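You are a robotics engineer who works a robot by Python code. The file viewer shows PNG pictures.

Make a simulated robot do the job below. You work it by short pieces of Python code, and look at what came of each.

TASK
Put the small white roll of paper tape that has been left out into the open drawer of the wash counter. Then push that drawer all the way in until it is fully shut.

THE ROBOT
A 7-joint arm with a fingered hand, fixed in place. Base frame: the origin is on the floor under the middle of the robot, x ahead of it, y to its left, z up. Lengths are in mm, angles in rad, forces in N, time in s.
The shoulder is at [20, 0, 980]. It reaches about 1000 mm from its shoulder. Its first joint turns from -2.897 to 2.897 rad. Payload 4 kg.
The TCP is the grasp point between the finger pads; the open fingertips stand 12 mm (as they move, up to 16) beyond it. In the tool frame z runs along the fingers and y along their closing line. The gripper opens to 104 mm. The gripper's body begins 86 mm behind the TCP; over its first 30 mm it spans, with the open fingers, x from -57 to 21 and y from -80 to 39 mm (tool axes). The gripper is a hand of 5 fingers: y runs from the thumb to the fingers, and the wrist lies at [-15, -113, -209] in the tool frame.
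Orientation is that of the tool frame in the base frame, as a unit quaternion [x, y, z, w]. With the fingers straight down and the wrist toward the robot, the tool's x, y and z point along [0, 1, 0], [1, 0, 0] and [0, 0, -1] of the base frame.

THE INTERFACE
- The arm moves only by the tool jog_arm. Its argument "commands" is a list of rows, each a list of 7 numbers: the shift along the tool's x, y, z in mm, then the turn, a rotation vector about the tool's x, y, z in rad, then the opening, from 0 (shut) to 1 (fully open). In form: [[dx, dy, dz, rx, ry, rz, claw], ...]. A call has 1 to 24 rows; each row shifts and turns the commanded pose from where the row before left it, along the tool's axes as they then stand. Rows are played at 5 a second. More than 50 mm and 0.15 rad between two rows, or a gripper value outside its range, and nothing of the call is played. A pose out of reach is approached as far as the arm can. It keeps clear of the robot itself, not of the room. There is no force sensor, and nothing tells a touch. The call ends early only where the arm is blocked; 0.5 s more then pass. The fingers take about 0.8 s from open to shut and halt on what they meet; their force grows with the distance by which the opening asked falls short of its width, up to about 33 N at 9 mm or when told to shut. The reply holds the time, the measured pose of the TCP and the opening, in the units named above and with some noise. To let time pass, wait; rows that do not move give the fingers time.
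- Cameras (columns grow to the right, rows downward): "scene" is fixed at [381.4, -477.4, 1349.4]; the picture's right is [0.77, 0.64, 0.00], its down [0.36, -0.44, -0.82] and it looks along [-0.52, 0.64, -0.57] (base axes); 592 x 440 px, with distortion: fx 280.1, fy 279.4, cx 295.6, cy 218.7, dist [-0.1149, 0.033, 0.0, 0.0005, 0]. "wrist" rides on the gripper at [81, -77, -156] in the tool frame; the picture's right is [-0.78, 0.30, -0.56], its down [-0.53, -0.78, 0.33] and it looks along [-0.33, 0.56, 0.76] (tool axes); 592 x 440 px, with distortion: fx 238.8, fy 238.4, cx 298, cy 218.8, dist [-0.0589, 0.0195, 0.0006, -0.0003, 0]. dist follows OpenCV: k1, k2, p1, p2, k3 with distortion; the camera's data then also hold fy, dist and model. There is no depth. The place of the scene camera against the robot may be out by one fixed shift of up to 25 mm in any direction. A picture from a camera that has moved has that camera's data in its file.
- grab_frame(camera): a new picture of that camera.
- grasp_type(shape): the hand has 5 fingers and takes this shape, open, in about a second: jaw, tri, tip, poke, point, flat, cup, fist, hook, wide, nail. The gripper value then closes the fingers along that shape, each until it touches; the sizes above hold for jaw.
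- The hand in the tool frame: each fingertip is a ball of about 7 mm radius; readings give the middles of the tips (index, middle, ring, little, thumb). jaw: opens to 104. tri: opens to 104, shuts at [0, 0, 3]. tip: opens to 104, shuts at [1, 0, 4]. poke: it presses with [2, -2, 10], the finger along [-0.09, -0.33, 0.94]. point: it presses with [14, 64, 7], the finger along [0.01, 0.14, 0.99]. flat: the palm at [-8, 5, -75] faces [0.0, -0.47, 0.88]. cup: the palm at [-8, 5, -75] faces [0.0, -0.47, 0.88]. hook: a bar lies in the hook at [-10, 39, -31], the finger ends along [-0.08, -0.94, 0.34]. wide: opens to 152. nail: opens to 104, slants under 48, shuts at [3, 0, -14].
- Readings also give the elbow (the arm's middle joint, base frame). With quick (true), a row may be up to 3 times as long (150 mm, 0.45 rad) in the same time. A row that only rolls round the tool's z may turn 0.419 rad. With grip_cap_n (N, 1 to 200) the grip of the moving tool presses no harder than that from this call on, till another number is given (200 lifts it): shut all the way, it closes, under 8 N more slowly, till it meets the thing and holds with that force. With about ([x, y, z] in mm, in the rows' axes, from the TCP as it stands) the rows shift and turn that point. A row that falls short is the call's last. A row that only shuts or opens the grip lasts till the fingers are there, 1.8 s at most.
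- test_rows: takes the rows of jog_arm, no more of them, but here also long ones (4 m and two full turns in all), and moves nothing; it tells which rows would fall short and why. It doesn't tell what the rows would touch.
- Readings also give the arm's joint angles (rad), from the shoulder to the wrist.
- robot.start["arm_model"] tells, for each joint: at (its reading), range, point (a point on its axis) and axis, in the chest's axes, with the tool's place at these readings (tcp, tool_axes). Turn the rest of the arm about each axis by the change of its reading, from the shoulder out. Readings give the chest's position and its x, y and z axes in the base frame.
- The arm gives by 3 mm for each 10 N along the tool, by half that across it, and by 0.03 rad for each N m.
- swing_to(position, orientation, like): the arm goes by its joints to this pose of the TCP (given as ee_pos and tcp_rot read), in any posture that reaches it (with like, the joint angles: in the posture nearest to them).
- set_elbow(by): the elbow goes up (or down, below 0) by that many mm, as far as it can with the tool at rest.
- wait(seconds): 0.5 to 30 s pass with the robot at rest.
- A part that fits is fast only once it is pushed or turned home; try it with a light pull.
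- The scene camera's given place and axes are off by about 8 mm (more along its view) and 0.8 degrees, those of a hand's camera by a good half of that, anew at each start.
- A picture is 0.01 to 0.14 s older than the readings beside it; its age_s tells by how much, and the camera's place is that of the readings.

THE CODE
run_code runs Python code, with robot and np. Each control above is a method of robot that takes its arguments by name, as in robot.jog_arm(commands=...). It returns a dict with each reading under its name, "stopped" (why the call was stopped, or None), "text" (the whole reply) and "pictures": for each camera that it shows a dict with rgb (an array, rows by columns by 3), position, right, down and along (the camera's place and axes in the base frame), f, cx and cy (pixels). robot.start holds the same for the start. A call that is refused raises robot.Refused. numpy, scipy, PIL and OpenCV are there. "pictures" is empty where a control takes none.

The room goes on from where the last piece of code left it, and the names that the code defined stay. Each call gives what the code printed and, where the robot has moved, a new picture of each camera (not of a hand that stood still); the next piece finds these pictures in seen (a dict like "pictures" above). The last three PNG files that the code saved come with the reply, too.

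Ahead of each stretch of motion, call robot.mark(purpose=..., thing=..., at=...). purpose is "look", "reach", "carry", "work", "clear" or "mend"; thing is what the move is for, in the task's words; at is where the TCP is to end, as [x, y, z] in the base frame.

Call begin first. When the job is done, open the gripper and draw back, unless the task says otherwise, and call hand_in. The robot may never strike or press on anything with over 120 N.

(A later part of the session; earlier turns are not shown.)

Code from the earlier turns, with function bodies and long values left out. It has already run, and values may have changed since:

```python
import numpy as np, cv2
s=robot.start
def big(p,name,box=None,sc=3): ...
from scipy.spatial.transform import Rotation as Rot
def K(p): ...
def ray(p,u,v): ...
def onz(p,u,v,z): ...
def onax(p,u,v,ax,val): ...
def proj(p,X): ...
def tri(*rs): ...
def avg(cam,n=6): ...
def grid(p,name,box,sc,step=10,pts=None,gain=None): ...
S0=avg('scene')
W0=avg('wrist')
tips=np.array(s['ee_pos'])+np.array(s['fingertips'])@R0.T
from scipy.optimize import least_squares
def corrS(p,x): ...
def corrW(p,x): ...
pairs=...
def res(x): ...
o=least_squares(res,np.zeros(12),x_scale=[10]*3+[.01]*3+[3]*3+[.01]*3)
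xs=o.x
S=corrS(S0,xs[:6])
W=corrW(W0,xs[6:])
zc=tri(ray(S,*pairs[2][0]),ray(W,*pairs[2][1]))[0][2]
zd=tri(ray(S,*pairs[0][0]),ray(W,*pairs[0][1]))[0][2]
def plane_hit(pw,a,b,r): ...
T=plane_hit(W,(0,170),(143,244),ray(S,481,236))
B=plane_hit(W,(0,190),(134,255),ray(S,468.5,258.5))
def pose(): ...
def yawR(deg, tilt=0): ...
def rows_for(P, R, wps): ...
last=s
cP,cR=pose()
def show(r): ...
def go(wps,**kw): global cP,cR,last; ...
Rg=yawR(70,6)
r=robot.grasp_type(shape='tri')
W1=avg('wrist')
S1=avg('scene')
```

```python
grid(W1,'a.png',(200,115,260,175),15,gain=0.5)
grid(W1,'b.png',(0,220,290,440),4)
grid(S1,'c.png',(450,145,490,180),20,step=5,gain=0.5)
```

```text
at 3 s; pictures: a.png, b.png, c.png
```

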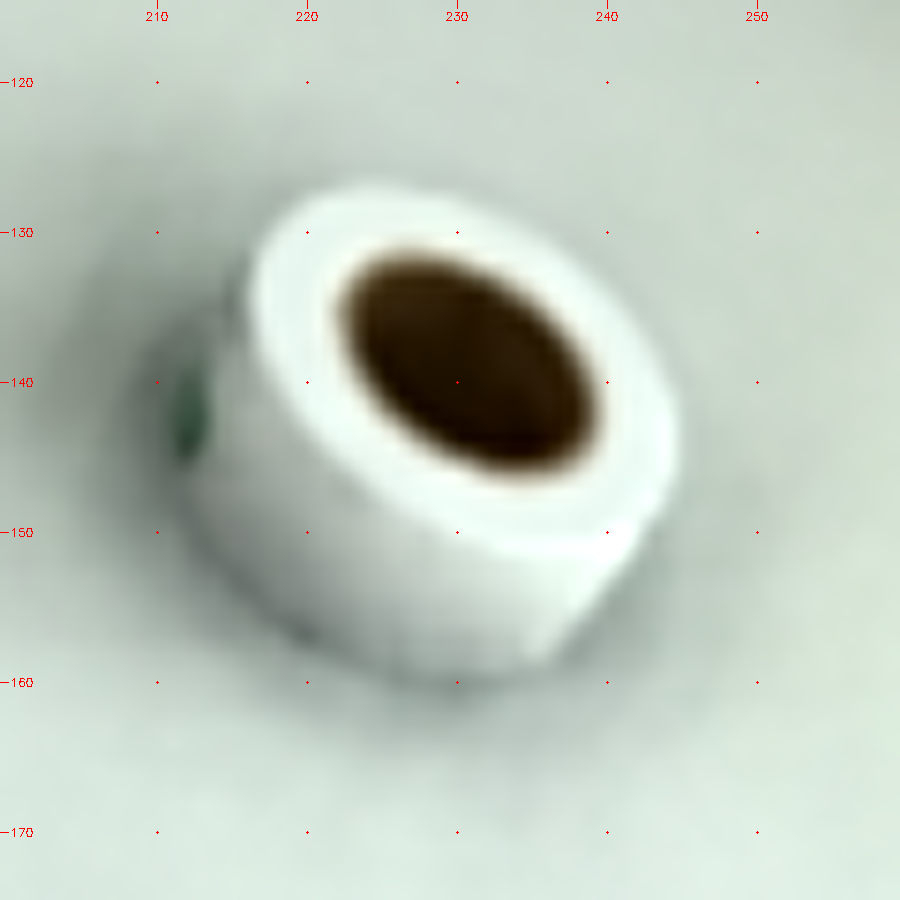

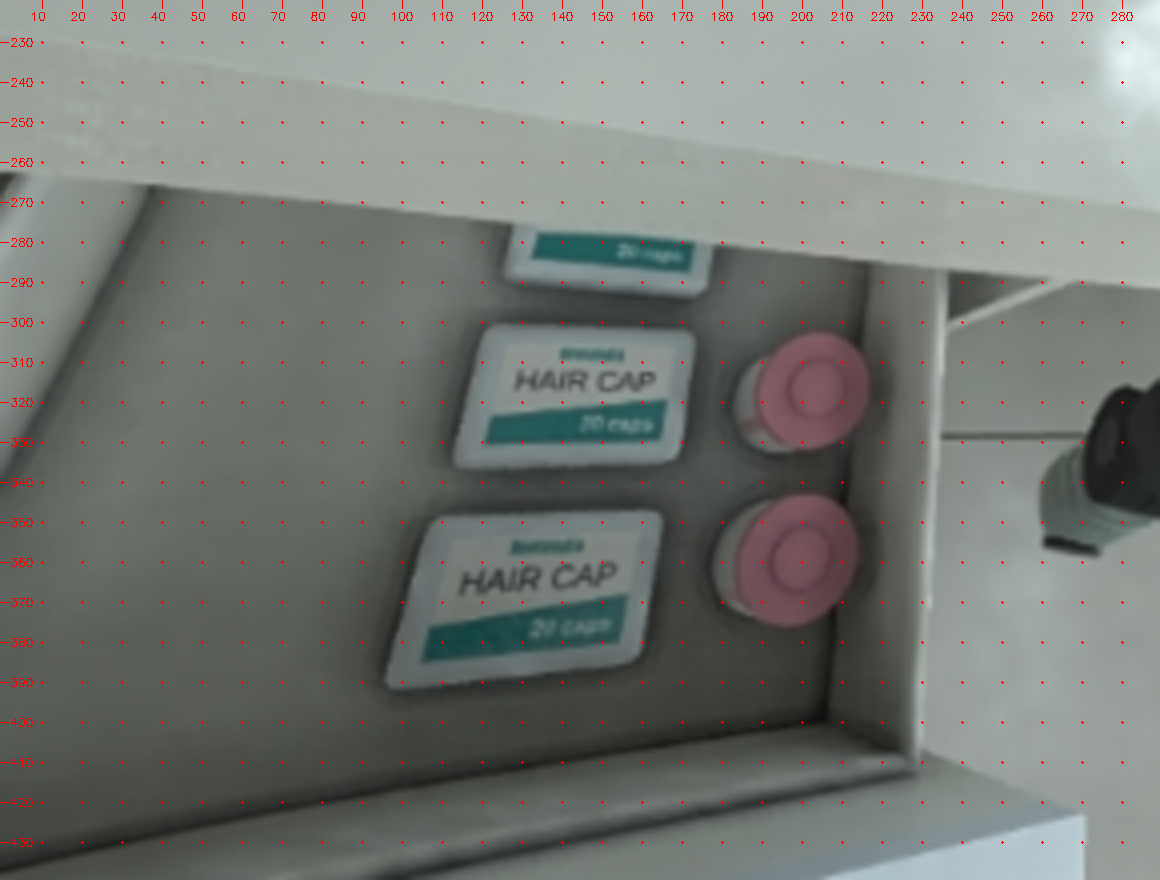

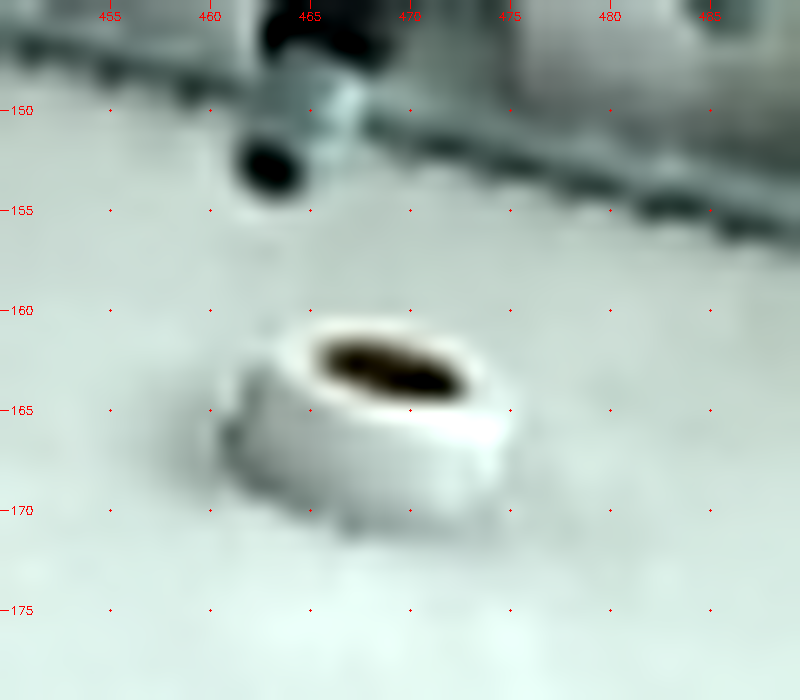

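```python
cams={'S':S0,'W0':W0,'W1':W1}
obs={'fin':{'S':(482.6,273.8),'W0':(162,219.5),'W1':(270.5,422.7)},
'fout':{'S':(481.3,280.3),'W0':(174.5,226.7)},
'seamtop':{'S':(518,205),'W0':(21.5,77.5)},
'seammid':{'S':(514,214.5),'W0':(32,98.7)},
'seambot':{'S':(503.5,235.3),'W0':(48,136.5)},
'roll':{'S':(469,163.1),'W1':(230.8,138.8)},
'jar1':{'W0':(45,229.5),'W1':(203.3,317.2)},
'jar2':{'W0':(89.7,249.8),'W1':(199.5,359)},
'sharpL':{'S':(523,167),'W1':(291.7,112.5)},
'sharpR':{'S':(574,178.5),'W1':(356.5,148)},
'floorX':{'S':(565,415),'W0':(172.5,160),'W1':(368,327)},
}
def cc(x): return {k:(corrS(p,x[:6]) if k[0]=='S' else corrW(p,x[6:12])) for k,p in cams.items()}
def res(x):
    C=cc(x);r=[]
    r+=list(x[:3]/14)+list(x[3:6]/0.01)+list(x[6:9]/3)+list(x[9:12]/0.006)
    r+=list((proj(C['S'],tips[4])[0]-[456.2,159.8])/0.7)+list((proj(C['S'],tips[2])[0]-[510.2,178])/1)
    r+=list((proj(C['W0'],tips[0])[0]-[310.5,205])/2)+list((proj(C['W0'],tips[4])[0]-[270,342])/3)
    for n,ob in obs.items():
        X,_=tri(*[ray(C[k],*q) for k,q in ob.items()])
        if n=='floorX': X[2]=0
        for k,q in ob.items(): r+=list((proj(C[k],X)[0]-q)/(1.5 if n in('floorX','sharpL','sharpR') else .7))
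    return np.array(r)
o=least_squares(res,np.zeros(12),x_scale=[10]*3+[.01]*3+[3]*3+[.01]*3,loss='soft_l1');xs=o.x
print(xs[:3],xs[3:6]*1000,xs[6:9],xs[9:]*1000,o.fun)
C=cc(xs);PT={}
for n,ob in obs.items():
    X,e=tri(*[ray(C[k],*q) for k,q in ob.items()]);PT[n]=X;print(n,X,np.array(e))
w=C['W1'];zt=PT['roll'][2]
print('roll top rim',[onz(w,*q,zt) for q in [(216.3,134),(224,127),(244.8,143),(237,151.5),(224,146.5)]])
for h in (20,25,30): print(h,[np.linalg.norm(onz(w,*q,zt-h)[:2]-PT['roll'][:2]) for q in [(220,157),(230,160),(213.5,151)]])
print('apron',[onax(w,*q,2,PT['seamtop'][2]) for q in [(20,231),(150,251),(280,270.5)]],[onax(w,*q,1,PT['seamtop'][1]) for q in [(0,262),(150,278),(280,290)]])
Bf=plane_hit(C['W0'],(0,190),(134,255),ray(w,206,400));print('floor corner',Bf)
Bf=plane_hit(C['W0'],(0,170),(143,244),ray(w,229,409));print('wall top corner',Bf)
for z in (445,460): print(z,[onz(w,*q,z) for q in [(206,400),(0,436),(0,340),(38,267),(96,391),(107,349),(113,336),(121,301),(126,289)]])
```

```text
[  2.3 -11.3   7.8] [-13.5  -2.3 -13.6] [-0.2  0.7  2.8] [ 5.8 -4.4  1.3] [  0.2  -0.8   0.6  -1.4  -0.2  -1.4  -0.1   0.2   0.9   1.   -0.7   0.2
   0.7   0.   -1.5  -0.7  -0.3  -0.    0.    0.4   0.5  -0.   -0.1   0.7
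  -0.1  -0.1   0.2   0.   -0.1   0.3   0.   -0.    0.    0.2  -0.4   0.1
   0.3  -0.6  -0.7   0.    0.6  -1.    0.6  -0.2  -1.3   0.2  -0.1   1.
   0.8  -0.4   0.    0.3   0.3  -0.1  -1.5   1.    2.3  -1.1   0.5  -0.5
  -0.7   0.5 -17.8   0.    5.7  15.7 -56.6  16. ]
fin [481.1 378.6 694.3] [1.  0.9 0.2]
fout [483.1 349.5 689.4] [0.4 0.4]
seamtop [505.1 623.5 853.7] [0.1 0.1]
seammid [506.9 624.3 812.6] [0.8 0.8]
seambot [507.2 626.2 714.6] [1.7 1.7]
roll [289.4 834.6 880.5] [1.7 1.7]
jar1 [385.8 583.9 517.2] [1.5 1.5]
jar2 [389.7 488.3 509.8] [0.5 0.5]
sharpL [ 501.9 1157.8  804.1] [11.7 11.7]
sharpR [ 698.2 1057.8  855.6] [3.8 3.8]
floorX [953.3 493.7 340.6] [153.7 105.6 195.3]
roll top rim [array([265. , 832.5, 880.5]), array([275.9, 857.5, 880.5]), array([317.8, 840.5, 880.5]), array([304.9, 812.1, 880.5]), array([281.2, 811.3, 880.5])]
20 [np.float64(31.622405693848005), np.float64(30.99951660714603), np.float64(30.29675544845967)]
25 [np.float64(26.783482256423614), np.float64(27.349807376234132), np.float64(26.065720450787353)]
30 [np.float64(21.94630788443542), np.float64(24.168071121262614), np.float64(22.118703169932594)]
apron [array([ 97.1, 616. , 853.7]), array([215.1, 616.9, 853.7]), array([407.9, 618.9, 853.7])] [array([ 45.9, 623.5, 693. ]), array([232.8, 623.5, 693.2]), array([496.2, 623.5, 711.3])]
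floor corner [442.  390.1 424.7]
wall top corner [445.1 390.  577.9]
445 [array([435.5, 393.1, 445. ]), array([ 88.2, 392.6, 445. ]), array([ 26.1, 538.9, 445. ]), array([ 25.4, 682.6, 445. ]), array([199.6, 437.1, 445. ]), array([197.3, 515.7, 445. ]), array([201.8, 542.6, 445. ]), array([198.1, 621.4, 445. ]), array([201.5, 651.3, 445. ])]
460 [array([430.8, 395.3, 460. ]), array([ 90.4, 394.8, 460. ]), array([ 29.6, 538.1, 460. ]), array([ 29. , 678.9, 460. ]), array([199.6, 438.4, 460. ]), array([197.4, 515.4, 460. ]), array([201.7, 541.7, 460. ]), array([198.1, 619. , 460. ]), array([201.5, 648.2, 460. ])]
at 3 s; pictures: none, as the robot has not moved
```

```python
print(proj(W1,[[1044,595,0]]))
del obs['sharpL']
obs['floorX']['W1']=(295.5,328.5)
o=least_squares(res,np.zeros(12),x_scale=[10]*3+[.01]*3+[3]*3+[.01]*3,loss='soft_l1');xs=o.x
print(xs[:3],xs[3:6]*1000,xs[6:9],xs[9:]*1000,o.fun)
C=cc(xs);PT={}
for n,ob in obs.items():
    X,e=tri(*[ray(C[k],*q) for k,q in ob.items()]);PT[n]=X;print(n,X,np.array(e))
w=C['W1'];zt=PT['roll'][2]
print('apron',[onax(w,*q,2,PT['seamtop'][2]) for q in [(20,231),(150,251),(280,270.5)]],[onax(w,*q,1,PT['seamtop'][1]) for q in [(0,262),(150,278),(280,290)]])
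Bf=plane_hit(C['W0'],(0,190),(134,255),ray(w,206,400));print('floor corner',Bf)
print('floor back',plane_hit(w,(206,400),(217,285),ray(C['S'],468.5,258.5)),plane_hit(w,(0,340),(38,267),ray(C['S'],391,228.5)))
Bf=plane_hit(C['W0'],(0,170),(143,244),ray(w,229,409));print('wall top corner',Bf)
```

```text
[[295.2 328.3]]
[ 5.6  3.  -5.7] [-2.8  1.  -8. ] [-0.7 -0.8  0.2] [ 0.  -2.7 -0.8] [ 0.4  0.2 -0.4 -0.3  0.1 -0.8 -0.2 -0.3  0.1  0.  -0.5 -0.1  0.4  0.2
 -0.4 -0.3 -0.3  0.2  0.3 -0.2  0.3  0.  -0.3  0.4  0.   0.2 -0.  -0.
  0.   0.1  0.1 -0.  -0.   0.3 -0.4  0.1  0.4 -0.6 -0.8  0.1  0.7 -1.1
  0.4 -0.1 -0.9  0.2 -0.   0.6  0.5 -0.2  0.   0.  -0.   0.   0.2 -0.2
 -0.3  0.2  0.3  0.1  0.1  0.5 -0.3 -0.1]
fin [474.6 377.3 706.8] [0.6 0.6 0.2]
fout [476.6 348.3 702.5] [0. 0.]
seamtop [497.6 615.3 864.3] [0.2 0.2]
seammid [499.1 615.7 824.7] [0.8 0.8]
seambot [498.8 616.6 730.2] [1.7 1.7]
roll [285.7 820.6 892.6] [1.1 1.1]
jar1 [381.3 578.1 531.2] [0.9 0.9]
jar2 [385.  484.2 524.5] [0.1 0.1]
sharpR [ 682.2 1036.9  868.7] [1.5 1.5]
floorX [1038.3  595.9    2.4] [2.6 2.6 1.6]
apron [array([ 98.8, 611.4, 864.3]), array([213.4, 612. , 864.3]), array([401.2, 613.6, 864.3])] [array([ 52.7, 615.3, 718.7]), array([230.4, 615.3, 717.4]), array([483. , 615.3, 733.1])]
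floor corner [432.9 389.4 453.9]
floor back [431.6 787.8 452. ] [ 21.1 813.2 428.1]
wall top corner [437.9 388.9 596. ]
at 3 s; pictures: none, as the robot has not moved
```

```python
G=np.array([285.7,820.6,884.])
pre=G-Rg.apply([0,0,55])
robot.mark(purpose='reach',thing='roll of paper tape',at=G.tolist())
go([((290,765,985),Rg,0.85,42),(pre,Rg,0.85,25)])
W2=avg('wrist');S2=avg('scene')
w=corrW(W2,xs[6:]);pp=proj(w,PT['roll']);print(pp)
P,R=pose();tp=P+R.apply(last['fingertips']);print(tp)
grid(W2,'a.png',(200,170,380,380),5,pts=np.vstack([pp,proj(w,tp)]))
grid(S2,'b.png',(430,110,510,190),10,pts=proj(corrS(S2,xs[:6]),tp))
```

```text
time: 5.7
ee_pos: [284.2, 814.5, 938.3]
tcp_rot: [0.177, 0.983, 0.049, 0.009]
width: 89.5
shape: tri
fingertips: [[8.2, 51.0, 4.8], [-8.4, 50.2, 3.2], [-24.9, -7.7, -55.2], [-36.6, -7.8, -61.8], [0.0, -52.2, 2.3]]
joint angles: [1.689, -1.218, 2.154, 0.487, 1.049, 0.899, -0.215]
elbow: [66.1, 354.1, 1110.2]
joints allow a turn about the tool's z of: [0.698, -0.524]
chest position: [-1.2, 0.4, 980.3]
chest axes: [[1.0, 0.0, 0.0], [0.0, 1.0, 0.0], [0.0, 0.0, 1.0]] 
stopped: None err [ 0.5 -0.7 -0.4] rot err mrad [-4.9  1.4 -7.3]
[[272.7 271.6]]
[[294.4 865.4 938.6]
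 [309.6 858.7 940.1]
 [302.9 793.5 992.5]
 [313.6 788.7 999. ]
 [266.2 766.  930.8]]
at 6 s; pictures: scene, wrist, a.png, b.png
```

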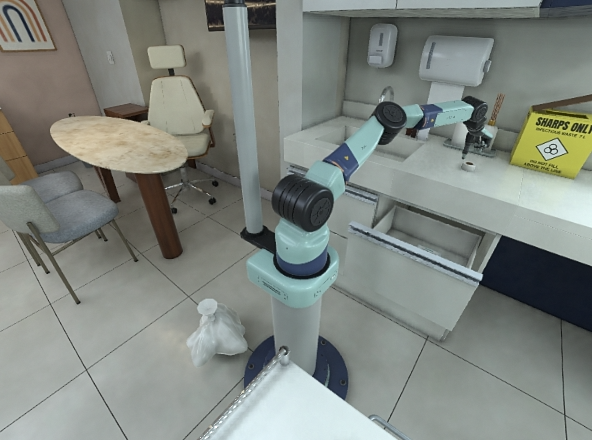

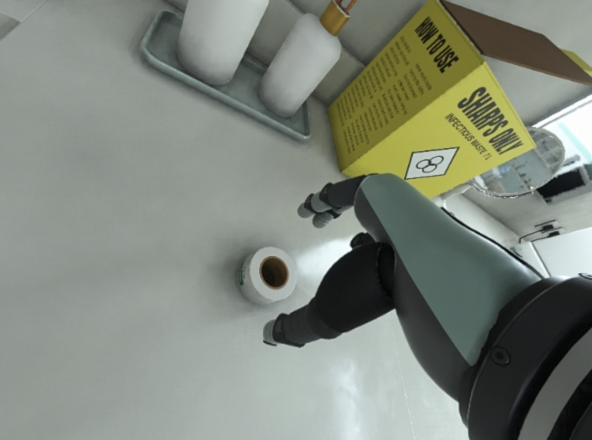

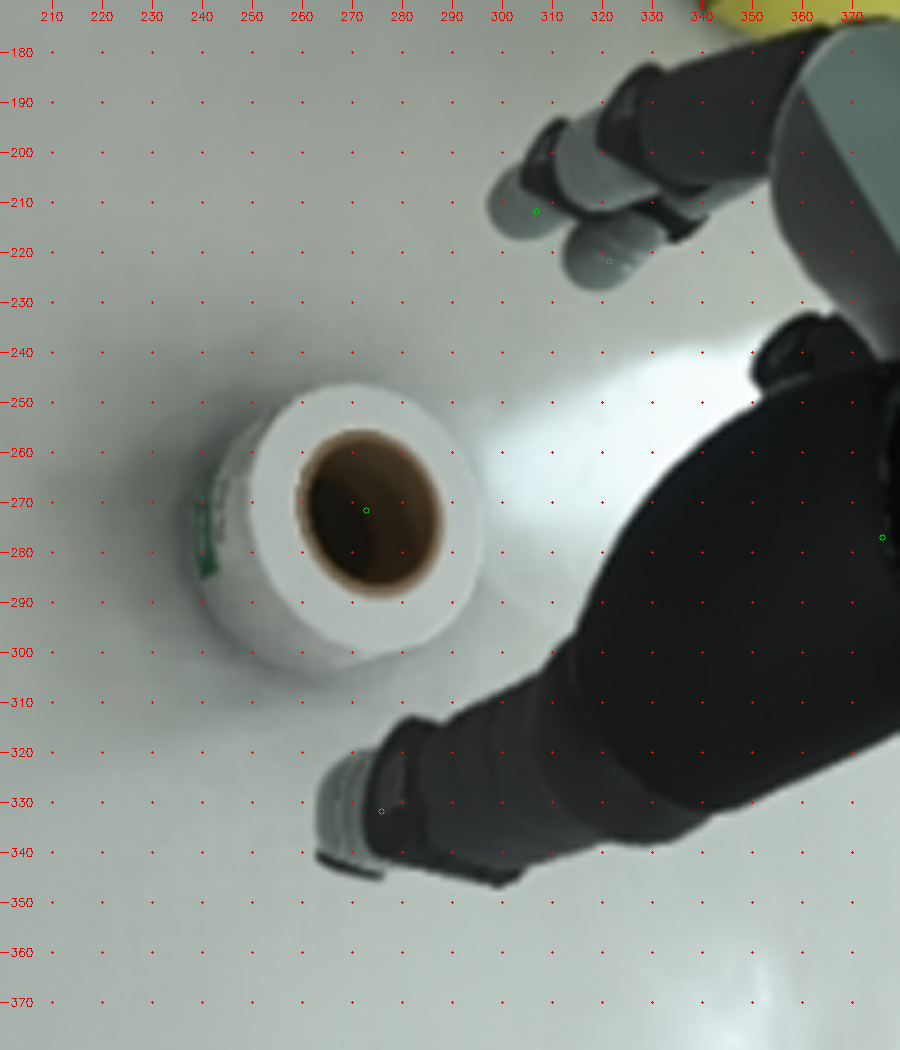

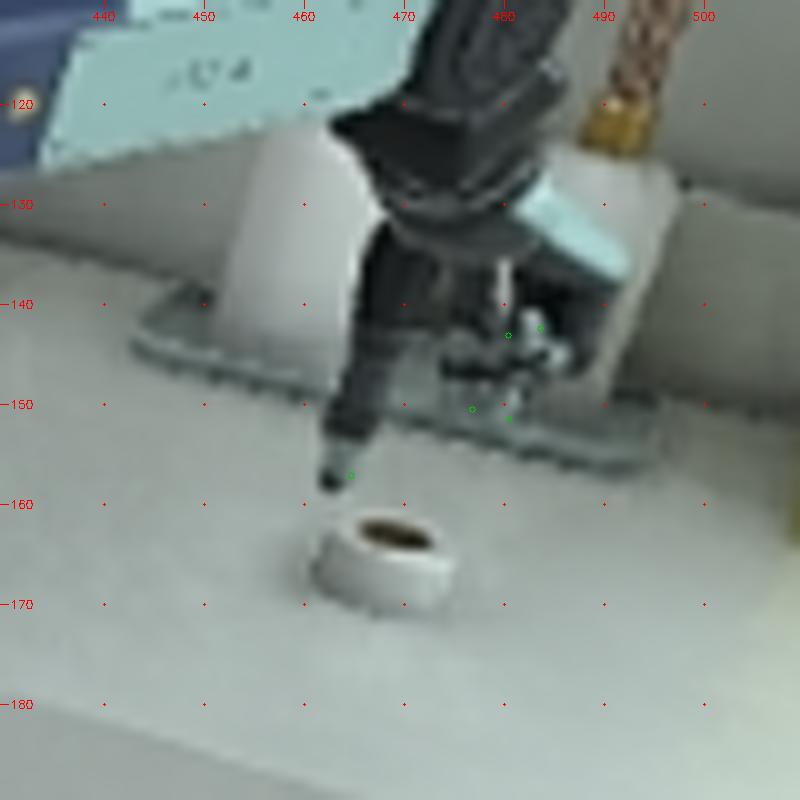

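```python
cams['W2']=W2;obs['roll']['W2']=(273.6,272.3)
obs['sharpL']={'W1':(291.7,112.5),'W2':(340.5,171)}
del obs['sharpL']
o=least_squares(res,xs,x_scale=[10]*3+[.01]*3+[3]*3+[.01]*3,loss='soft_l1');xs=o.x
C=cc(xs)
for n,ob in obs.items():
    X,e=tri(*[ray(C[k],*q) for k,q in ob.items()]);PT[n]=X;print(n,X,np.array(e))
print(tri(ray(C['W1'],230.8,138.8),ray(C['W2'],273.6,272.3)))
zt=PT['roll'][2];w=C['W2']
print('r top',[np.linalg.norm(onz(w,*q,zt)[:2]-PT['roll'][:2]) for q in [(249.3,271),(270,246),(296.3,275),(277,300.3)]])
w=C['W1'];print('r top',[np.linalg.norm(onz(w,*q,zt)[:2]-PT['roll'][:2]) for q in [(216.3,134),(224,127),(244.8,143),(237,151.5),(224,146.5)]])
w=C['W2']
for h in (20,25,30): print(h,[np.linalg.norm(onz(w,*q,zt-h)[:2]-PT['roll'][:2]) for q in [(238.5,280),(246,297),(258,303)]])
```

```text
fin [474.6 377.1 706.7] [0.6 0.7 0.2]
fout [476.6 348.  702.5] [0. 0.]
seamtop [497.7 614.7 864.6] [0.1 0.1]
seammid [499.2 615.1 825. ] [0.8 0.8]
seambot [498.9 616.1 730.6] [1.7 1.7]
roll [286.  819.6 893.5] [1.1 0.9 0.2]
jar1 [381.7 578.1 530.5] [0.9 0.9]
jar2 [385.2 484.1 523.9] [0.1 0.1]
sharpR [ 682.6 1036.4  869. ] [1.3 1.3]
floorX [1038.1  595.     3. ] [2.8 2.5 1.6]
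(array([286.4, 819.7, 893.8]), [0.34921890999694893, 0.3492189099969372])
r top [np.float64(24.561701279039763), np.float64(26.037835737818405), np.float64(26.360386681446723), np.float64(25.48947206827882)]
r top [np.float64(24.25873125167061), np.float64(25.311430736024334), np.float64(27.090474983689518), np.float64(26.11431405826488), np.float64(24.243643315020204)]
20 [np.float64(26.37482799210091), np.float64(26.835929934029007), np.float64(25.5409032322914)]
25 [np.float64(24.106697460564753), np.float64(24.64264008568533), np.float64(24.285263444752605)]
30 [np.float64(21.878129973631236), np.float64(22.503721203922556), np.float64(23.274123511158987)]
at 6 s; pictures: none, as the robot has not moved
```

```python
G=np.array([286.,819.8,885.5])
robot.mark(purpose='reach',thing='roll of paper tape',at=G.tolist())
go([(G+[0,-1,14],Rg,0.8,22),(G,Rg,0.8,14),(G,Rg,0.0,10)],grip_cap_n=12)
W3=avg('wrist',3);S3=avg('scene',3)
grid(W3,'a.png',(220,170,400,380),5)
grid(S3,'b.png',(430,120,510,190),10)
```

```text
time: 9.3
ee_pos: [287.5, 818.3, 885.4]
tcp_rot: [0.175, 0.983, 0.05, 0.009]
width: 44.9
shape: tri
fingertips: [[8.9, 27.0, 3.8], [-8.6, 28.5, 3.8], [-24.3, -6.7, -61.9], [-35.7, -8.3, -67.2], [1.1, -34.2, 3.6]]
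joint angles: [1.679, -1.274, 2.176, 0.534, 1.08, 0.813, -0.258]
elbow: [58.3, 359.8, 1091.8]
joints allow a turn about the tool's z of: [0.698, -0.524]
chest position: [-1.2, 0.4, 980.3]
chest axes: [[1.0, 0.0, 0.0], [0.0, 1.0, 0.0], [0.0, 0.0, 1.0]] 
stopped: None err [ 1.5 -1.5 -0.1] rot err mrad [-2.9  0.9 -3.3]
at 9 s; pictures: scene, wrist, a.png, b.png
```

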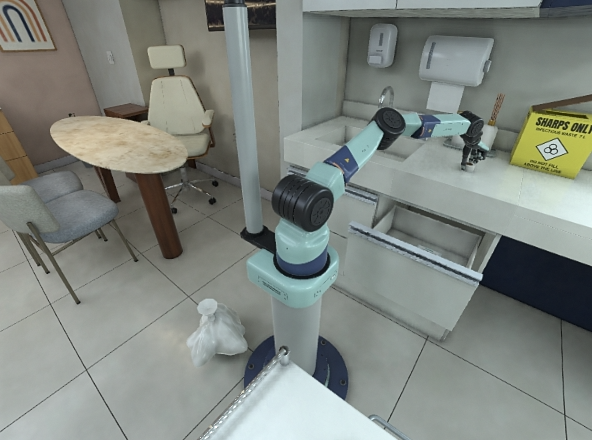

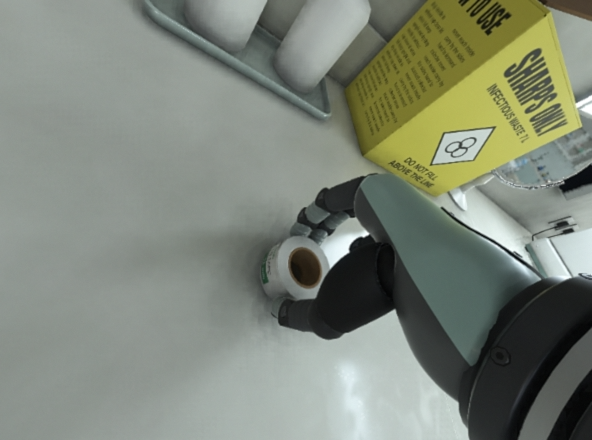

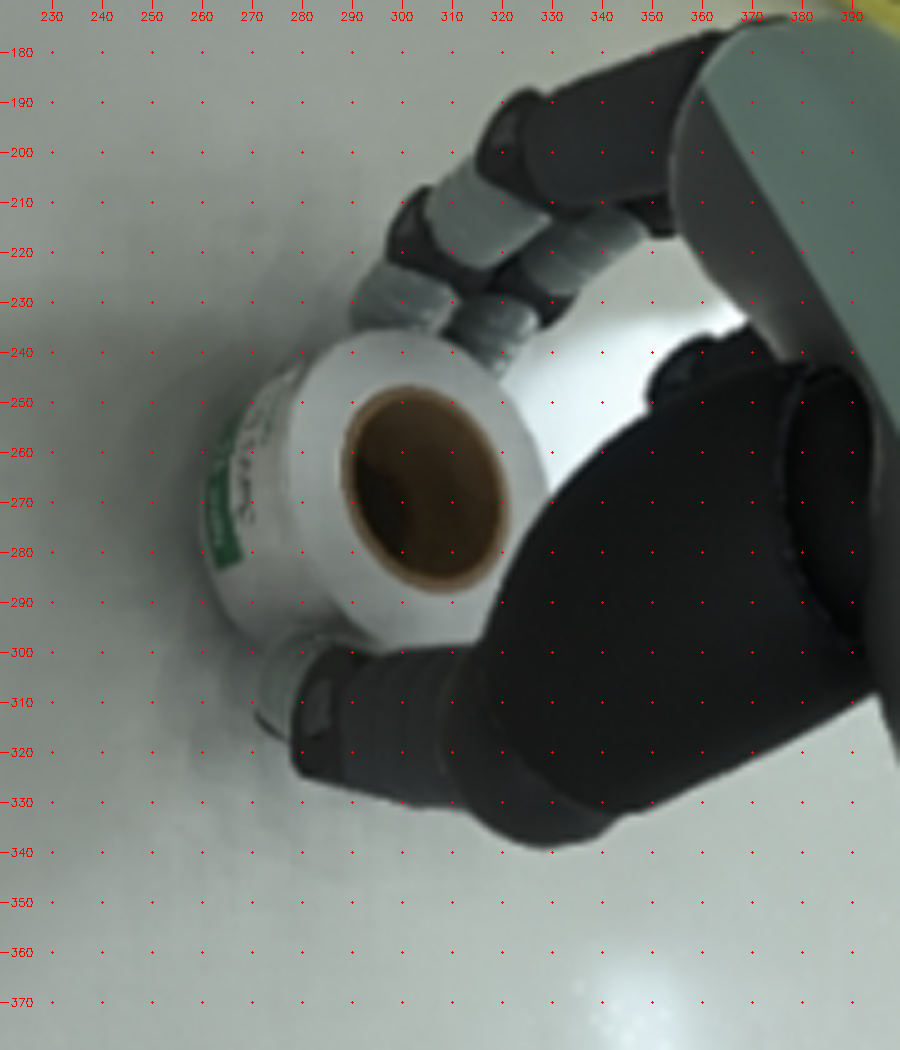

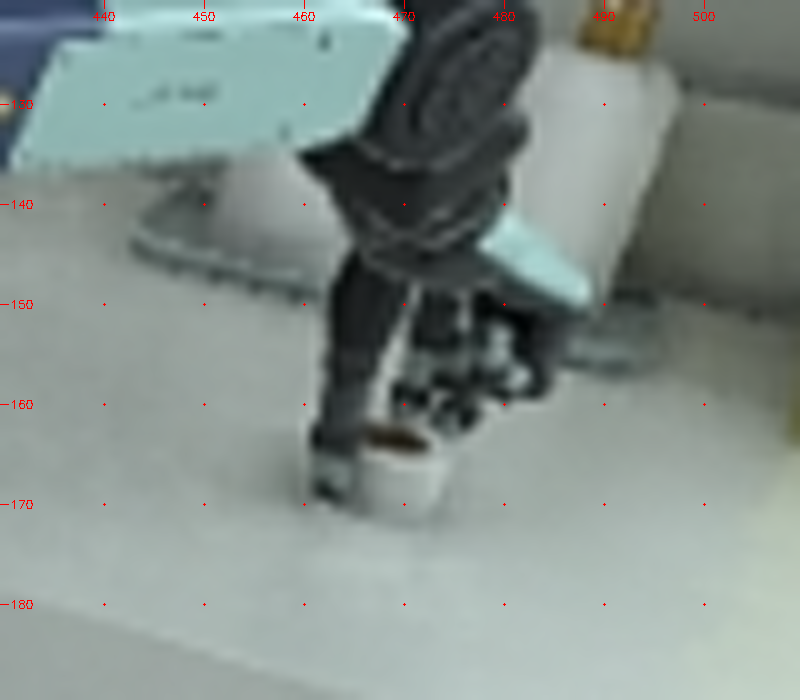

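```python
Rp=yawR(88,5)
path1=[(G+[-2,-5,20],Rg,0,20),((270,780,935),yawR(72,6),0,30),((185,590,930),yawR(84,6),0,45),((160,530,905),Rp,0,40),((148,510,840),Rp,0,40),((145,510,680),Rp,0,42)]
path2=[((145,525,640),Rp,0,40),((140,615,545),Rp,0,35),((140,615,460),Rp,0,100)]
r1=rows_for(cP,cR,path1);print(len(r1))
big_=lambda p:[(a,b,c,4000) for a,b,c,d in p]
print(robot.test_rows(commands=r1)['text'])
print(robot.test_rows(commands=rows_for(cP,cR,big_(path1+path2)))['text'])
```

```text
17
every row is in reach
fingertips at the last pose, as now bent (base frame): [[138.0, 537.0, 679.0], [155.0, 538.0, 679.0], [170.0, 496.0, 742.0], [181.0, 495.0, 746.0], [144.0, 476.0, 674.0]]
would fall short: row 10 (row 10: joint 2, 3 at its end (1 is at the shoulder); short by 52.0 mm and 0.0 rad; another posture of the arm reaches the last pose)
fingertips at the last pose, as now bent (base frame): [[133.0, 642.0, 459.0], [150.0, 643.0, 459.0], [165.0, 601.0, 522.0], [176.0, 600.0, 526.0], [138.0, 581.0, 454.0]]
at 9 s; pictures: scene, wrist
```

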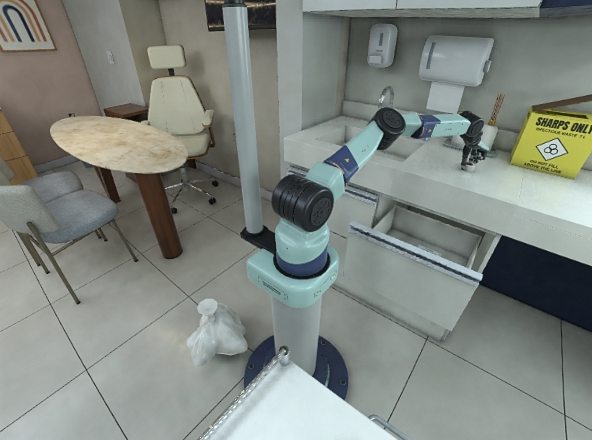

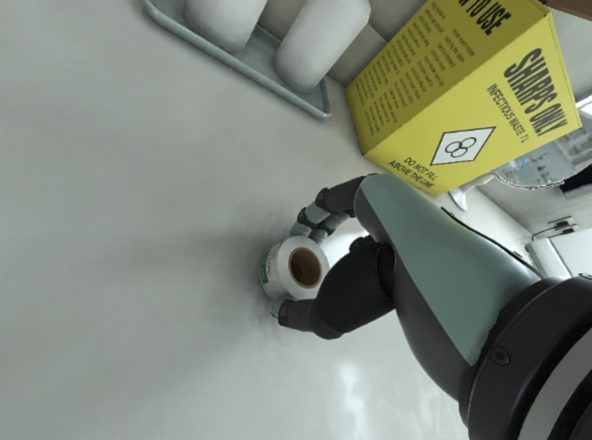

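```python
am=s['arm_model'];q0=np.array(am['at']);AP=np.array(am['point'])+[0,0,980];AX=np.array(am['axis']);AX/=np.linalg.norm(AX,axis=1)[:,None]
lim=np.array(am['range']);T0=np.array(am['tcp'])+[0,0,980];RT0=Rot.from_matrix(np.array(am['tool_axes']).T)
def fk(q):
    R=Rot.identity();t=np.zeros(3);pts=[]
    for i in range(7):
        pts.append(R.apply(AP[i])+t)
        Ri=Rot.from_rotvec(AX[i]*(q[i]-q0[i]));ti=AP[i]-Ri.apply(AP[i])
        t=R.apply(ti)+t;R=R*Ri
    return R.apply(T0)+t,R*RT0,np.array(pts)
qn=np.array(last['joint angles']);print(fk(qn)[0],fk(qn)[2][3])
def ik(P,R,qi,j=2,val=None):
    def f(q):
        p,r,_=fk(q)
        e=list(p-P)+list((r*R.inv()).as_rotvec()*300)
        e+= [ (q[j]-val)*100 ] if val is not None else list((q-qi)*0.5)
        return e
    o=least_squares(f,np.clip(qi,lim[:,0]+1e-3,lim[:,1]-1e-3),bounds=(lim[:,0],lim[:,1]));return o.x,np.linalg.norm(o.fun[:6])
np.set_printoptions(precision=2,suppress=True)
for P in [(160,510,925),(145,510,680),(140,615,545),(140,615,465)]:
  for v in (-0.6,-0.3,0,0.3):
    q,e=ik(np.array(P),Rp,np.array([-1.3,0.6,v,1.6,1.0,0.6,-0.3]),2,v);print(P,q,round(e,1),'elbow',fk(q)[2][3],'wrist',fk(q)[2][5])
```

```text
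[287.1 818.4 885.2] [  59.2  361.3 1091.1]
(160, 510, 925) [-1.71  0.31 -0.6   1.93  1.1   0.45 -1.24] 0.0 elbow [   4.06  115.36 1341.74] wrist [ 170.4   378.32 1123.55]
(160, 510, 925) [-1.45  0.28 -0.3   1.93  0.94  0.38 -1.14] 0.0 elbow [  32.07  102.73 1345.67] wrist [ 170.4   378.32 1123.55]
(160, 510, 925) [-1.19  0.26  0.    1.93  0.77  0.33 -1.  ] 0.0 elbow [  56.71   92.53 1346.75] wrist [ 170.4   378.32 1123.55]
(160, 510, 925) [-0.93  0.28  0.3   1.93  0.55  0.29 -0.82] 0.0 elbow [  81.64   83.02 1345.68] wrist [ 170.4   378.32 1123.54]
(145, 510, 680) [-1.74  0.95 -0.6   1.99  2.36  0.69 -2.28] 0.0 elbow [ -31.1   304.63 1201.37] wrist [155.41 378.34 878.57]
(145, 510, 680) [-1.49  0.85 -0.3   1.99 -0.69 -0.54  0.58] 0.0 elbow [  44.35  285.29 1229.87] wrist [155.43 378.31 878.54]
(145, 510, 680) [-1.23  0.82  0.    1.99 -0.51 -0.43  0.24] 0.0 elbow [ 113.92  262.6  1238.14] wrist [155.42 378.31 878.53]
(145, 510, 680) [-0.97  0.85  0.3   1.99 -0.2  -0.36 -0.24] 0.0 elbow [ 182.09  235.99 1229.9 ] wrist [155.41 378.31 878.54]
(140, 615, 545) [-1.75  1.39 -0.6   1.51  2.48  0.63 -2.1 ] 0.0 elbow [ -46.4   368.03 1047.53] wrist [150.41 483.34 743.56]
(140, 615, 545) [-1.53  1.29 -0.3   1.51 -0.61 -0.49  0.68] 0.0 elbow [  33.72  364.89 1085.27] wrist [150.44 483.31 743.54]
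(140, 615, 545) [-1.31  1.26  0.    1.51 -0.43 -0.38  0.23] 0.0 elbow [ 114.12  349.03 1097.2 ] wrist [150.42 483.31 743.53]
(140, 615, 545) [-1.08  1.29  0.3   1.51 -0.06 -0.32 -0.4 ] 0.0 elbow [ 191.59  322.31 1085.31] wrist [150.41 483.31 743.54]
(140, 615, 465) [-1.74  1.59 -0.6   1.35  2.61  0.63 -2.14] 0.0 elbow [-43.67 374.56 971.67] wrist [150.41 483.34 663.56]
(140, 615, 465) [-1.53  1.49 -0.3   1.35 -0.51 -0.52  0.63] 0.0 elbow [  36.09  378.46 1010.46] wrist [150.43 483.31 663.54]
(140, 615, 465) [-1.31  1.46  0.    1.35 -0.38 -0.42  0.18] 0.0 elbow [ 118.31  364.55 1023.1 ] wrist [150.42 483.31 663.53]
(140, 615, 465) [-1.09  1.49  0.3   1.35 -0.13 -0.36 -0.39] 0.0 elbow [ 196.37  335.23 1010.5 ] wrist [150.41 483.31 663.54]
at 9 s; pictures: none, as the robot has not moved
```

```python
def sim(qa,qb,n=10):
    for t in np.linspace(0,1,n+1):
        p,r,pts=fk(qa+(qb-qa)*t);print(round(t,1),p.round(),'tilt',round(np.degrees(np.arccos(-r.apply([0,0,1])[2]))),'elbow',pts[3].round())
for A,RA,B in [((270,770,960),yawR(72,6),(155,500,940)),((220,620,960),yawR(80,6),(155,500,940)),((190,540,960),yawR(84,6),(155,490,940))]:
    qa,e=ik(np.array(A),RA,qn,2,2.25);qb,e2=ik(np.array(B),Rp,np.array([-1.7,0.3,-0.6,1.9,1.1,0.45,-1.2]),2,-0.6)
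    print(qa,qb,e,e2);sim(qa,qb)
print(onz(C['S'],252,232,750),onz(C['S'],252,232,700))
```

```text
[ 1.58 -1.04  2.25  0.82  1.02  0.82 -0.42] [-1.72  0.25 -0.6   1.95  0.99  0.45 -1.15] 1.744484304053356e-12 4.4020315583383555e-13
0.0 [270. 770. 960.] tilt 6 elbow [  24.  327. 1173.]
0.1 [ 167.  769. 1091.] tilt 19 elbow [ -74.  284. 1214.]
0.2 [  83.  725. 1228.] tilt 32 elbow [-141.  213. 1250.]
0.3 [  40.  648. 1346.] tilt 42 elbow [-171.  128. 1283.]
0.4 [  48.  566. 1422.] tilt 48 elbow [-163.   49. 1310.]
0.5 [  98.  508. 1440.] tilt 50 elbow [-125.  -10. 1331.]
0.6 [ 159.  490. 1398.] tilt 47 elbow [ -71.  -38. 1347.]
0.7 [ 200.  504. 1305.] tilt 40 elbow [ -18.  -34. 1357.]
0.8 [ 206.  525. 1180.] tilt 30 elbow [  19.   -1. 1360.]
0.9 [ 184.  527. 1050.] tilt 18 elbow [  28.   47. 1357.]
1.0 [155. 500. 940.] tilt 5 elbow [   6.   94. 1348.]
[ 1.34 -0.64  2.25  1.52  1.16  0.66 -0.97] [-1.72  0.25 -0.6   1.95  0.99  0.45 -1.15] 4.1470148548715205e-13 4.4020315583383555e-13
0.0 [220. 620. 960.] tilt 6 elbow [ -31.  222. 1284.]
0.1 [ 183.  614. 1050.] tilt 15 elbow [ -81.  172. 1303.]
0.2 [ 154.  593. 1133.] tilt 23 elbow [-106.  113. 1320.]
0.3 [ 141.  562. 1196.] tilt 29 elbow [-106.   57. 1334.]
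0.4 [ 146.  533. 1228.] tilt 32 elbow [ -86.   13. 1345.]
0.5 [ 161.  515. 1226.] tilt 33 elbow [ -52.  -14. 1353.]
0.6 [ 177.  510. 1193.] tilt 31 elbow [ -15.  -19. 1358.]
0.7 [ 183.  514. 1136.] tilt 27 elbow [  16.   -4. 1360.]
0.8 [ 179.  517. 1066.] tilt 21 elbow [  33.   25. 1359.]
0.9 [167. 512. 996.] tilt 13 elbow [  30.   61. 1355.]
1.0 [155. 500. 940.] tilt 5 elbow [   6.   94. 1348.]
[ 1.25 -0.41  2.25  1.8   1.12  0.58 -1.14] [-1.72  0.23 -0.6   1.98  0.98  0.44 -1.16] 6.170687007905938e-13 2.0633872445268397e-12
0.0 [190. 540. 960.] tilt 6 elbow [ -28.  145. 1328.]
0.1 [ 175.  537. 1019.] tilt 12 elbow [ -55.  106. 1337.]
0.2 [ 164.  528. 1070.] tilt 18 elbow [ -65.   66. 1345.]
0.3 [ 159.  516. 1107.] tilt 22 elbow [ -58.   30. 1351.]
0.4 [ 161.  505. 1124.] tilt 24 elbow [ -39.    4. 1355.]
0.5 [ 166.  499. 1119.] tilt 24 elbow [ -14.   -8. 1358.]
0.6 [ 170.  497. 1096.] tilt 23 elbow [  11.   -5. 1360.]
0.7 [ 171.  499. 1058.] tilt 20 elbow [  29.   10. 1360.]
0.8 [ 167.  499. 1014.] tilt 16 elbow [  36.   34. 1358.]
0.9 [161. 496. 972.] tilt 10 elbow [  29.   62. 1355.]
1.0 [155. 490. 940.] tilt 5 elbow [   7.   85. 1350.]
[-224.68   34.19  750.  ] [-276.18   77.12  700.  ]
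at 9 s; pictures: none, as the robot has not moved
```

```python
robot.mark(purpose='carry',thing='roll of paper tape',at=[140,615,470])
go([(G+[-1,-4,16],Rg,0,18),((272,785,935),yawR(72,6),0,30),((170,510,965),yawR(86,5),0,44)])
W4=avg('wrist',3)
grid(W4,'a.png',(220,170,400,380),4)
```

```text
time: 12.1
ee_pos: [172.0, 509.5, 962.7]
tcp_rot: [0.036, 0.998, 0.042, 0.001]
width: 44.6
shape: tri
fingertips: [[9.2, 26.1, 3.9], [-8.6, 28.5, 3.8], [-24.9, -3.9, -66.5], [-36.7, -5.7, -70.1], [1.1, -34.2, 3.6]]
joint angles: [1.093, -0.363, 2.094, 1.88, 1.107, 0.616, -1.155]
elbow: [-41.1, 120.6, 1336.0]
joints allow a turn about the tool's z of: [3.491, -2.443]
chest position: [-1.2, 0.4, 980.3]
chest axes: [[1.0, 0.0, 0.0], [0.0, 1.0, 0.0], [0.0, 0.0, 1.0]] 
stopped: None err [ 2.  -0.5 -2.3] rot err mrad [-3.1   1.25 -2.25]
at 12 s; pictures: scene, wrist, a.png
```

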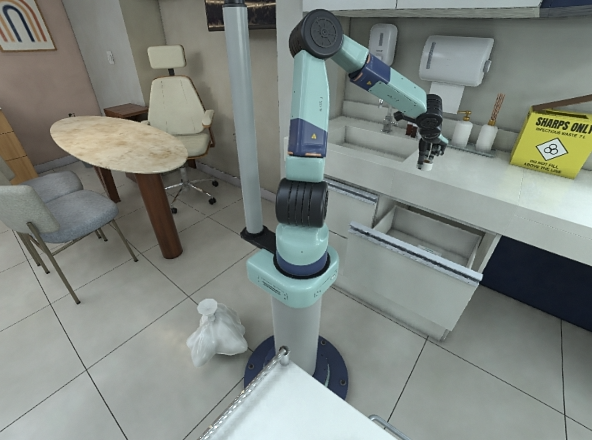

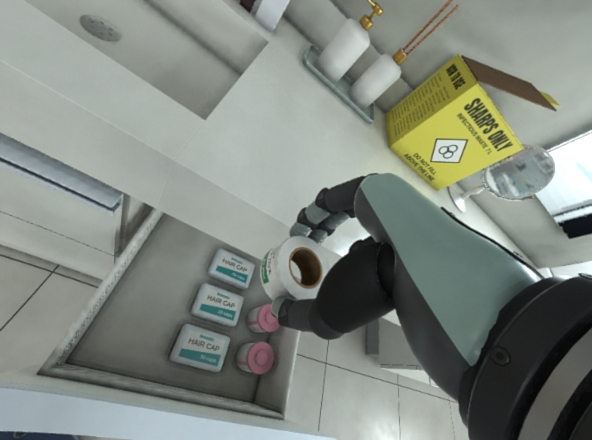

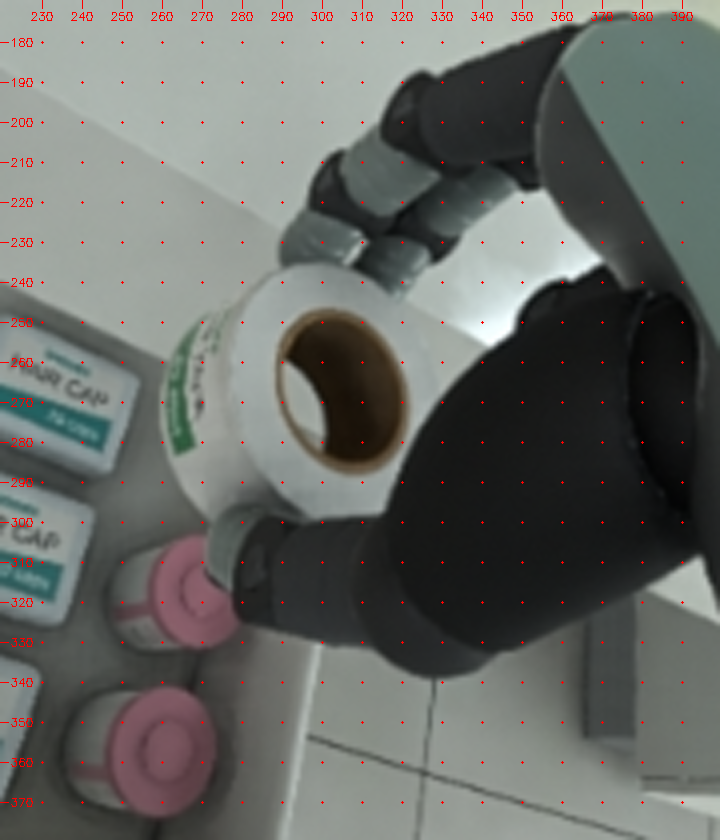

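```python
qa=np.array(last['joint angles']);B=np.array([150,505,900.])
qb,e2=ik(B,Rp,np.array([-1.7,0.3,-0.6,1.9,1.1,0.45,-1.2]),2,-0.55);print(qb);sim(qa,qb,5)
robot.mark(purpose='carry',thing='roll of paper tape',at=[140,615,470])
last=robot.swing_to(position=B.tolist(),orientation=Rp.as_quat().tolist(),like=qb.tolist());print(last['text'],last['stopped'])
cP,cR=B,Rp
path=[((145,510,680),Rp,0,42),((145,525,640),Rp,0,40),((140,615,545),Rp,0,35),((140,615,455),Rp,0,30)]
print(robot.test_rows(commands=rows_for(cP,cR,path))['text'])
```

```text
[-1.68  0.33 -0.55  1.98  1.23  0.4  -1.38]
0.0 [172. 509. 964.] tilt 5 elbow [ -42.  120. 1335.]
0.2 [ 155.  507. 1064.] tilt 17 elbow [ -53.   43. 1351.]
0.4 [ 158.  499. 1099.] tilt 24 elbow [ -12.   -1. 1359.]
0.6 [ 166.  504. 1058.] tilt 24 elbow [  37.   11. 1359.]
0.8 [159. 511. 971.] tilt 16 elbow [  51.   66. 1353.]
1.0 [150. 505. 900.] tilt 5 elbow [   6.  123. 1339.]
Traceback (most recent call last):
  File "code17", line 5, in <module>
    last=robot.swing_to(position=B.tolist(),orientation=Rp.as_quat().tolist(),like=qb.tolist());print(last['text'],last['stopped'])
Refused: it found no way there; nothing moved
at 12 s; pictures: scene, wrist
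```

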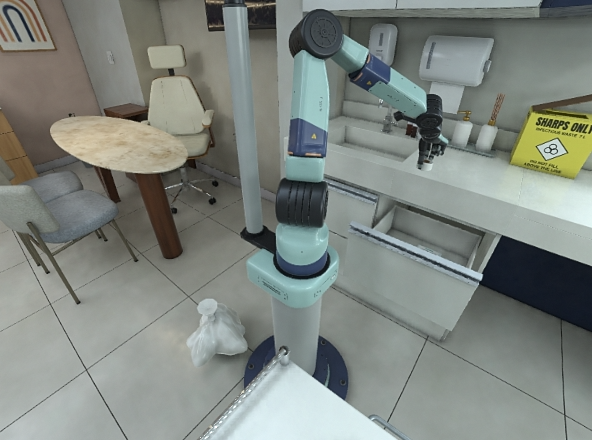

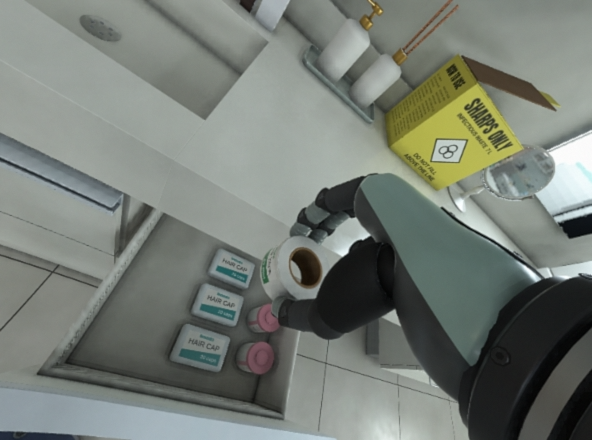

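```python
done=False
for B,v in [((150,490,950),-0.55),((150,490,950),-0.3),((150,490,950),0.0),((150,490,950),0.3)]:
    B=np.array(B,float)
    qb,e2=ik(B,Rp,np.array([-1.7,0.3,-0.6,1.9,1.1,0.45,-1.2]),2,v);print(qb, max(fk(qa+(qb-qa)*t)[0][2] for t in np.linspace(0,1,11)))
    try:
        last=robot.swing_to(position=B.tolist(),orientation=Rp.as_quat().tolist(),like=qb.tolist());print(last['text'],last['stopped'])
        cP,cR=B,Rp;done=True;break
    except robot.Refused as e: print('refused',e)
if done:
    path=[((145,510,680),Rp,0,45),((145,525,640),Rp,0,45),((140,615,545),Rp,0,35),((140,615,455),Rp,0,30)]
    print(robot.test_rows(commands=rows_for(cP,cR,path))['text'])
```

```text
[-1.69  0.2  -0.55  1.97  0.89  0.43 -1.06] 1096.7152601994112
refused it found no way there; nothing moved
[-1.47  0.18 -0.3   1.97  0.79  0.4  -0.98] 1088.413571162356
refused it found no way there; nothing moved
[-1.2   0.17 -0.    1.97  0.67  0.37 -0.89] 1078.548122882393
refused it found no way there; nothing moved
[-0.93  0.18  0.3   1.97  0.53  0.34 -0.77] 1067.7963336013704
refused it found no way there; nothing moved
at 12 s; pictures: scene, wrist
```

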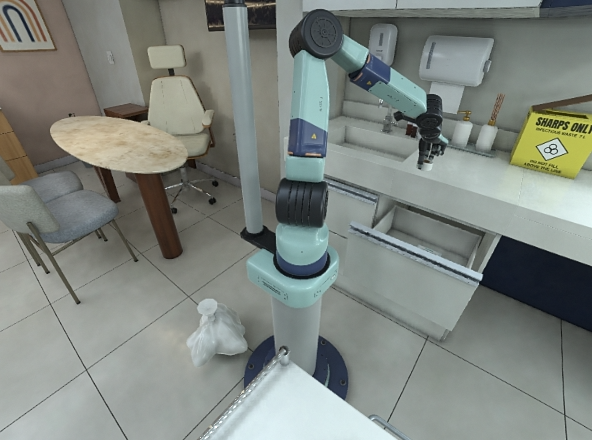

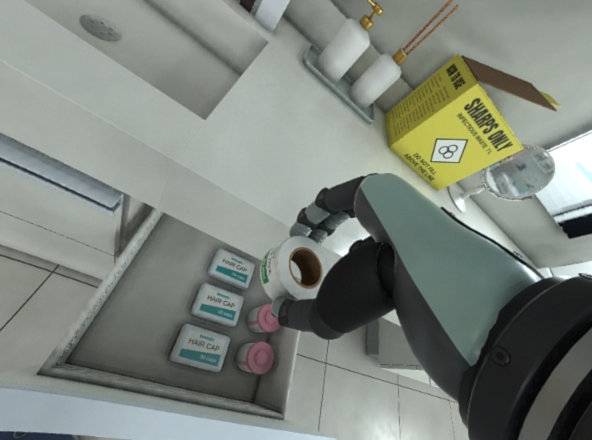

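```python
done=False
for B,v in [((150,450,960),-0.4),((150,450,960),0.2),((150,420,1000),-0.4),((150,420,1000),0.2),((150,480,950),0.7),((150,450,980),0.7)]:
    B=np.array(B,float)
    qb,e2=ik(B,Rp,np.array([-1.7,0.3,-0.6,1.9,1.1,0.45,-1.2]),2,v);print(qb, max(fk(qa+(qb-qa)*t)[0][2] for t in np.linspace(0,1,11)))
    try:
        last=robot.swing_to(position=B.tolist(),orientation=Rp.as_quat().tolist(),like=qb.tolist());print(last['text'],last['stopped'])
        cP,cR=B,Rp;done=True;break
    except robot.Refused as e: print('refused',e)
if done:
    path=[((145,510,680),Rp,0,45),((145,525,640),Rp,0,45),((140,615,545),Rp,0,35),((140,615,455),Rp,0,30)]
    print(robot.test_rows(commands=rows_for(cP,cR,path))['text'])
```

```text
[-1.54  0.07 -0.4   2.06  0.75  0.42 -0.99] 1077.0237370853001
time: 18.0
ee_pos: [149.9, 449.4, 960.4]
tcp_rot: [0.017, 0.999, 0.042, 0.0]
width: 44.6
shape: tri
fingertips: [[9.2, 26.1, 3.9], [-8.6, 28.5, 3.8], [-24.9, -3.9, -66.5], [-36.7, -5.7, -70.1], [1.1, -34.2, 3.6]]
joint angles: [-1.449, 0.07, -0.305, 2.059, 0.733, 0.421, -0.97]
elbow: [21.6, 27.3, 1357.9]
chest position: [-1.2, 0.4, 980.3]
chest axes: [[1.0, 0.0, 0.0], [0.0, 1.0, 0.0], [0.0, 0.0, 1.0]] None
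every row is in reach
fingertips at the last pose, as now bent (base frame): [[132.0, 641.0, 453.0], [149.0, 643.0, 453.0], [165.0, 604.0, 520.0], [177.0, 602.0, 524.0], [138.0, 581.0, 449.0]]
at 18 s; pictures: scene, wrist
```

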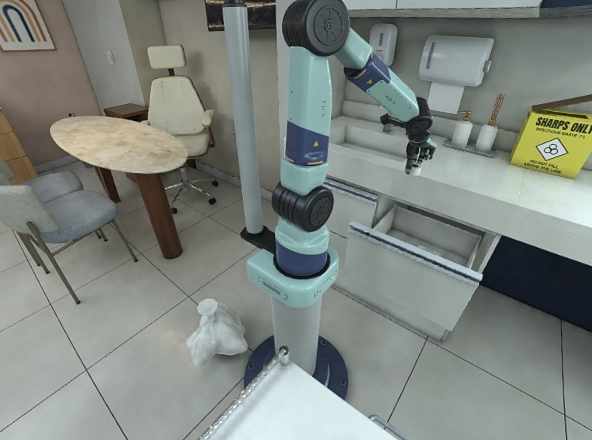

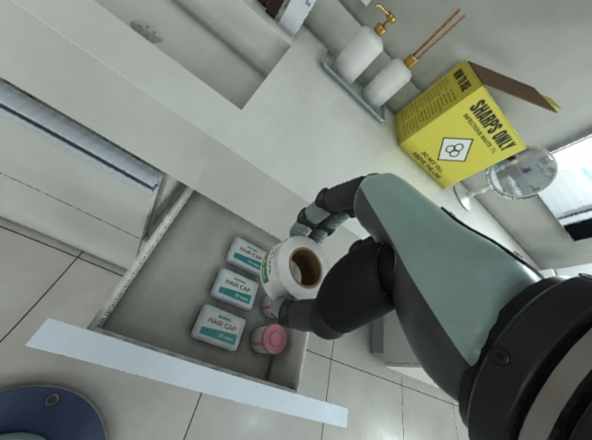

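```python
W5=avg('wrist',4)
robot.mark(purpose='carry',thing='roll of paper tape',at=[135,615,470])
go([((140,505,690),Rp,0,40)])
W6=avg('wrist',4);S6=avg('scene',3)
grid(W5,'a.png',(20,160,360,440),3.5)
grid(W6,'b.png',(0,60,380,440),3,step=20)
big(S6,'c.png',(280,60,520,320),4)
```

```text
time: 19.9
ee_pos: [143.9, 504.5, 689.4]
tcp_rot: [0.016, 0.999, 0.044, 0.001]
width: 44.7
shape: tri
fingertips: [[9.2, 26.1, 3.9], [-8.6, 28.5, 3.8], [-24.9, -3.9, -66.5], [-36.7, -5.7, -70.1], [1.1, -34.2, 3.6]]
joint angles: [-1.494, 0.824, -0.309, 2.012, 2.436, 0.538, -2.546]
elbow: [42.1, 276.2, 1237.1]
joints allow a turn about the tool's z of: [6.109, -3.491]
chest position: [-1.2, 0.4, 980.3]
chest axes: [[1.0, 0.0, 0.0], [0.0, 1.0, 0.0], [0.0, 0.0, 1.0]] 
stopped: None err [ 3.9 -0.5 -0.6] rot err mrad [ 0.75 -0.62  2.85]
at 20 s; pictures: scene, wrist, a.png, b.png, c.png
```

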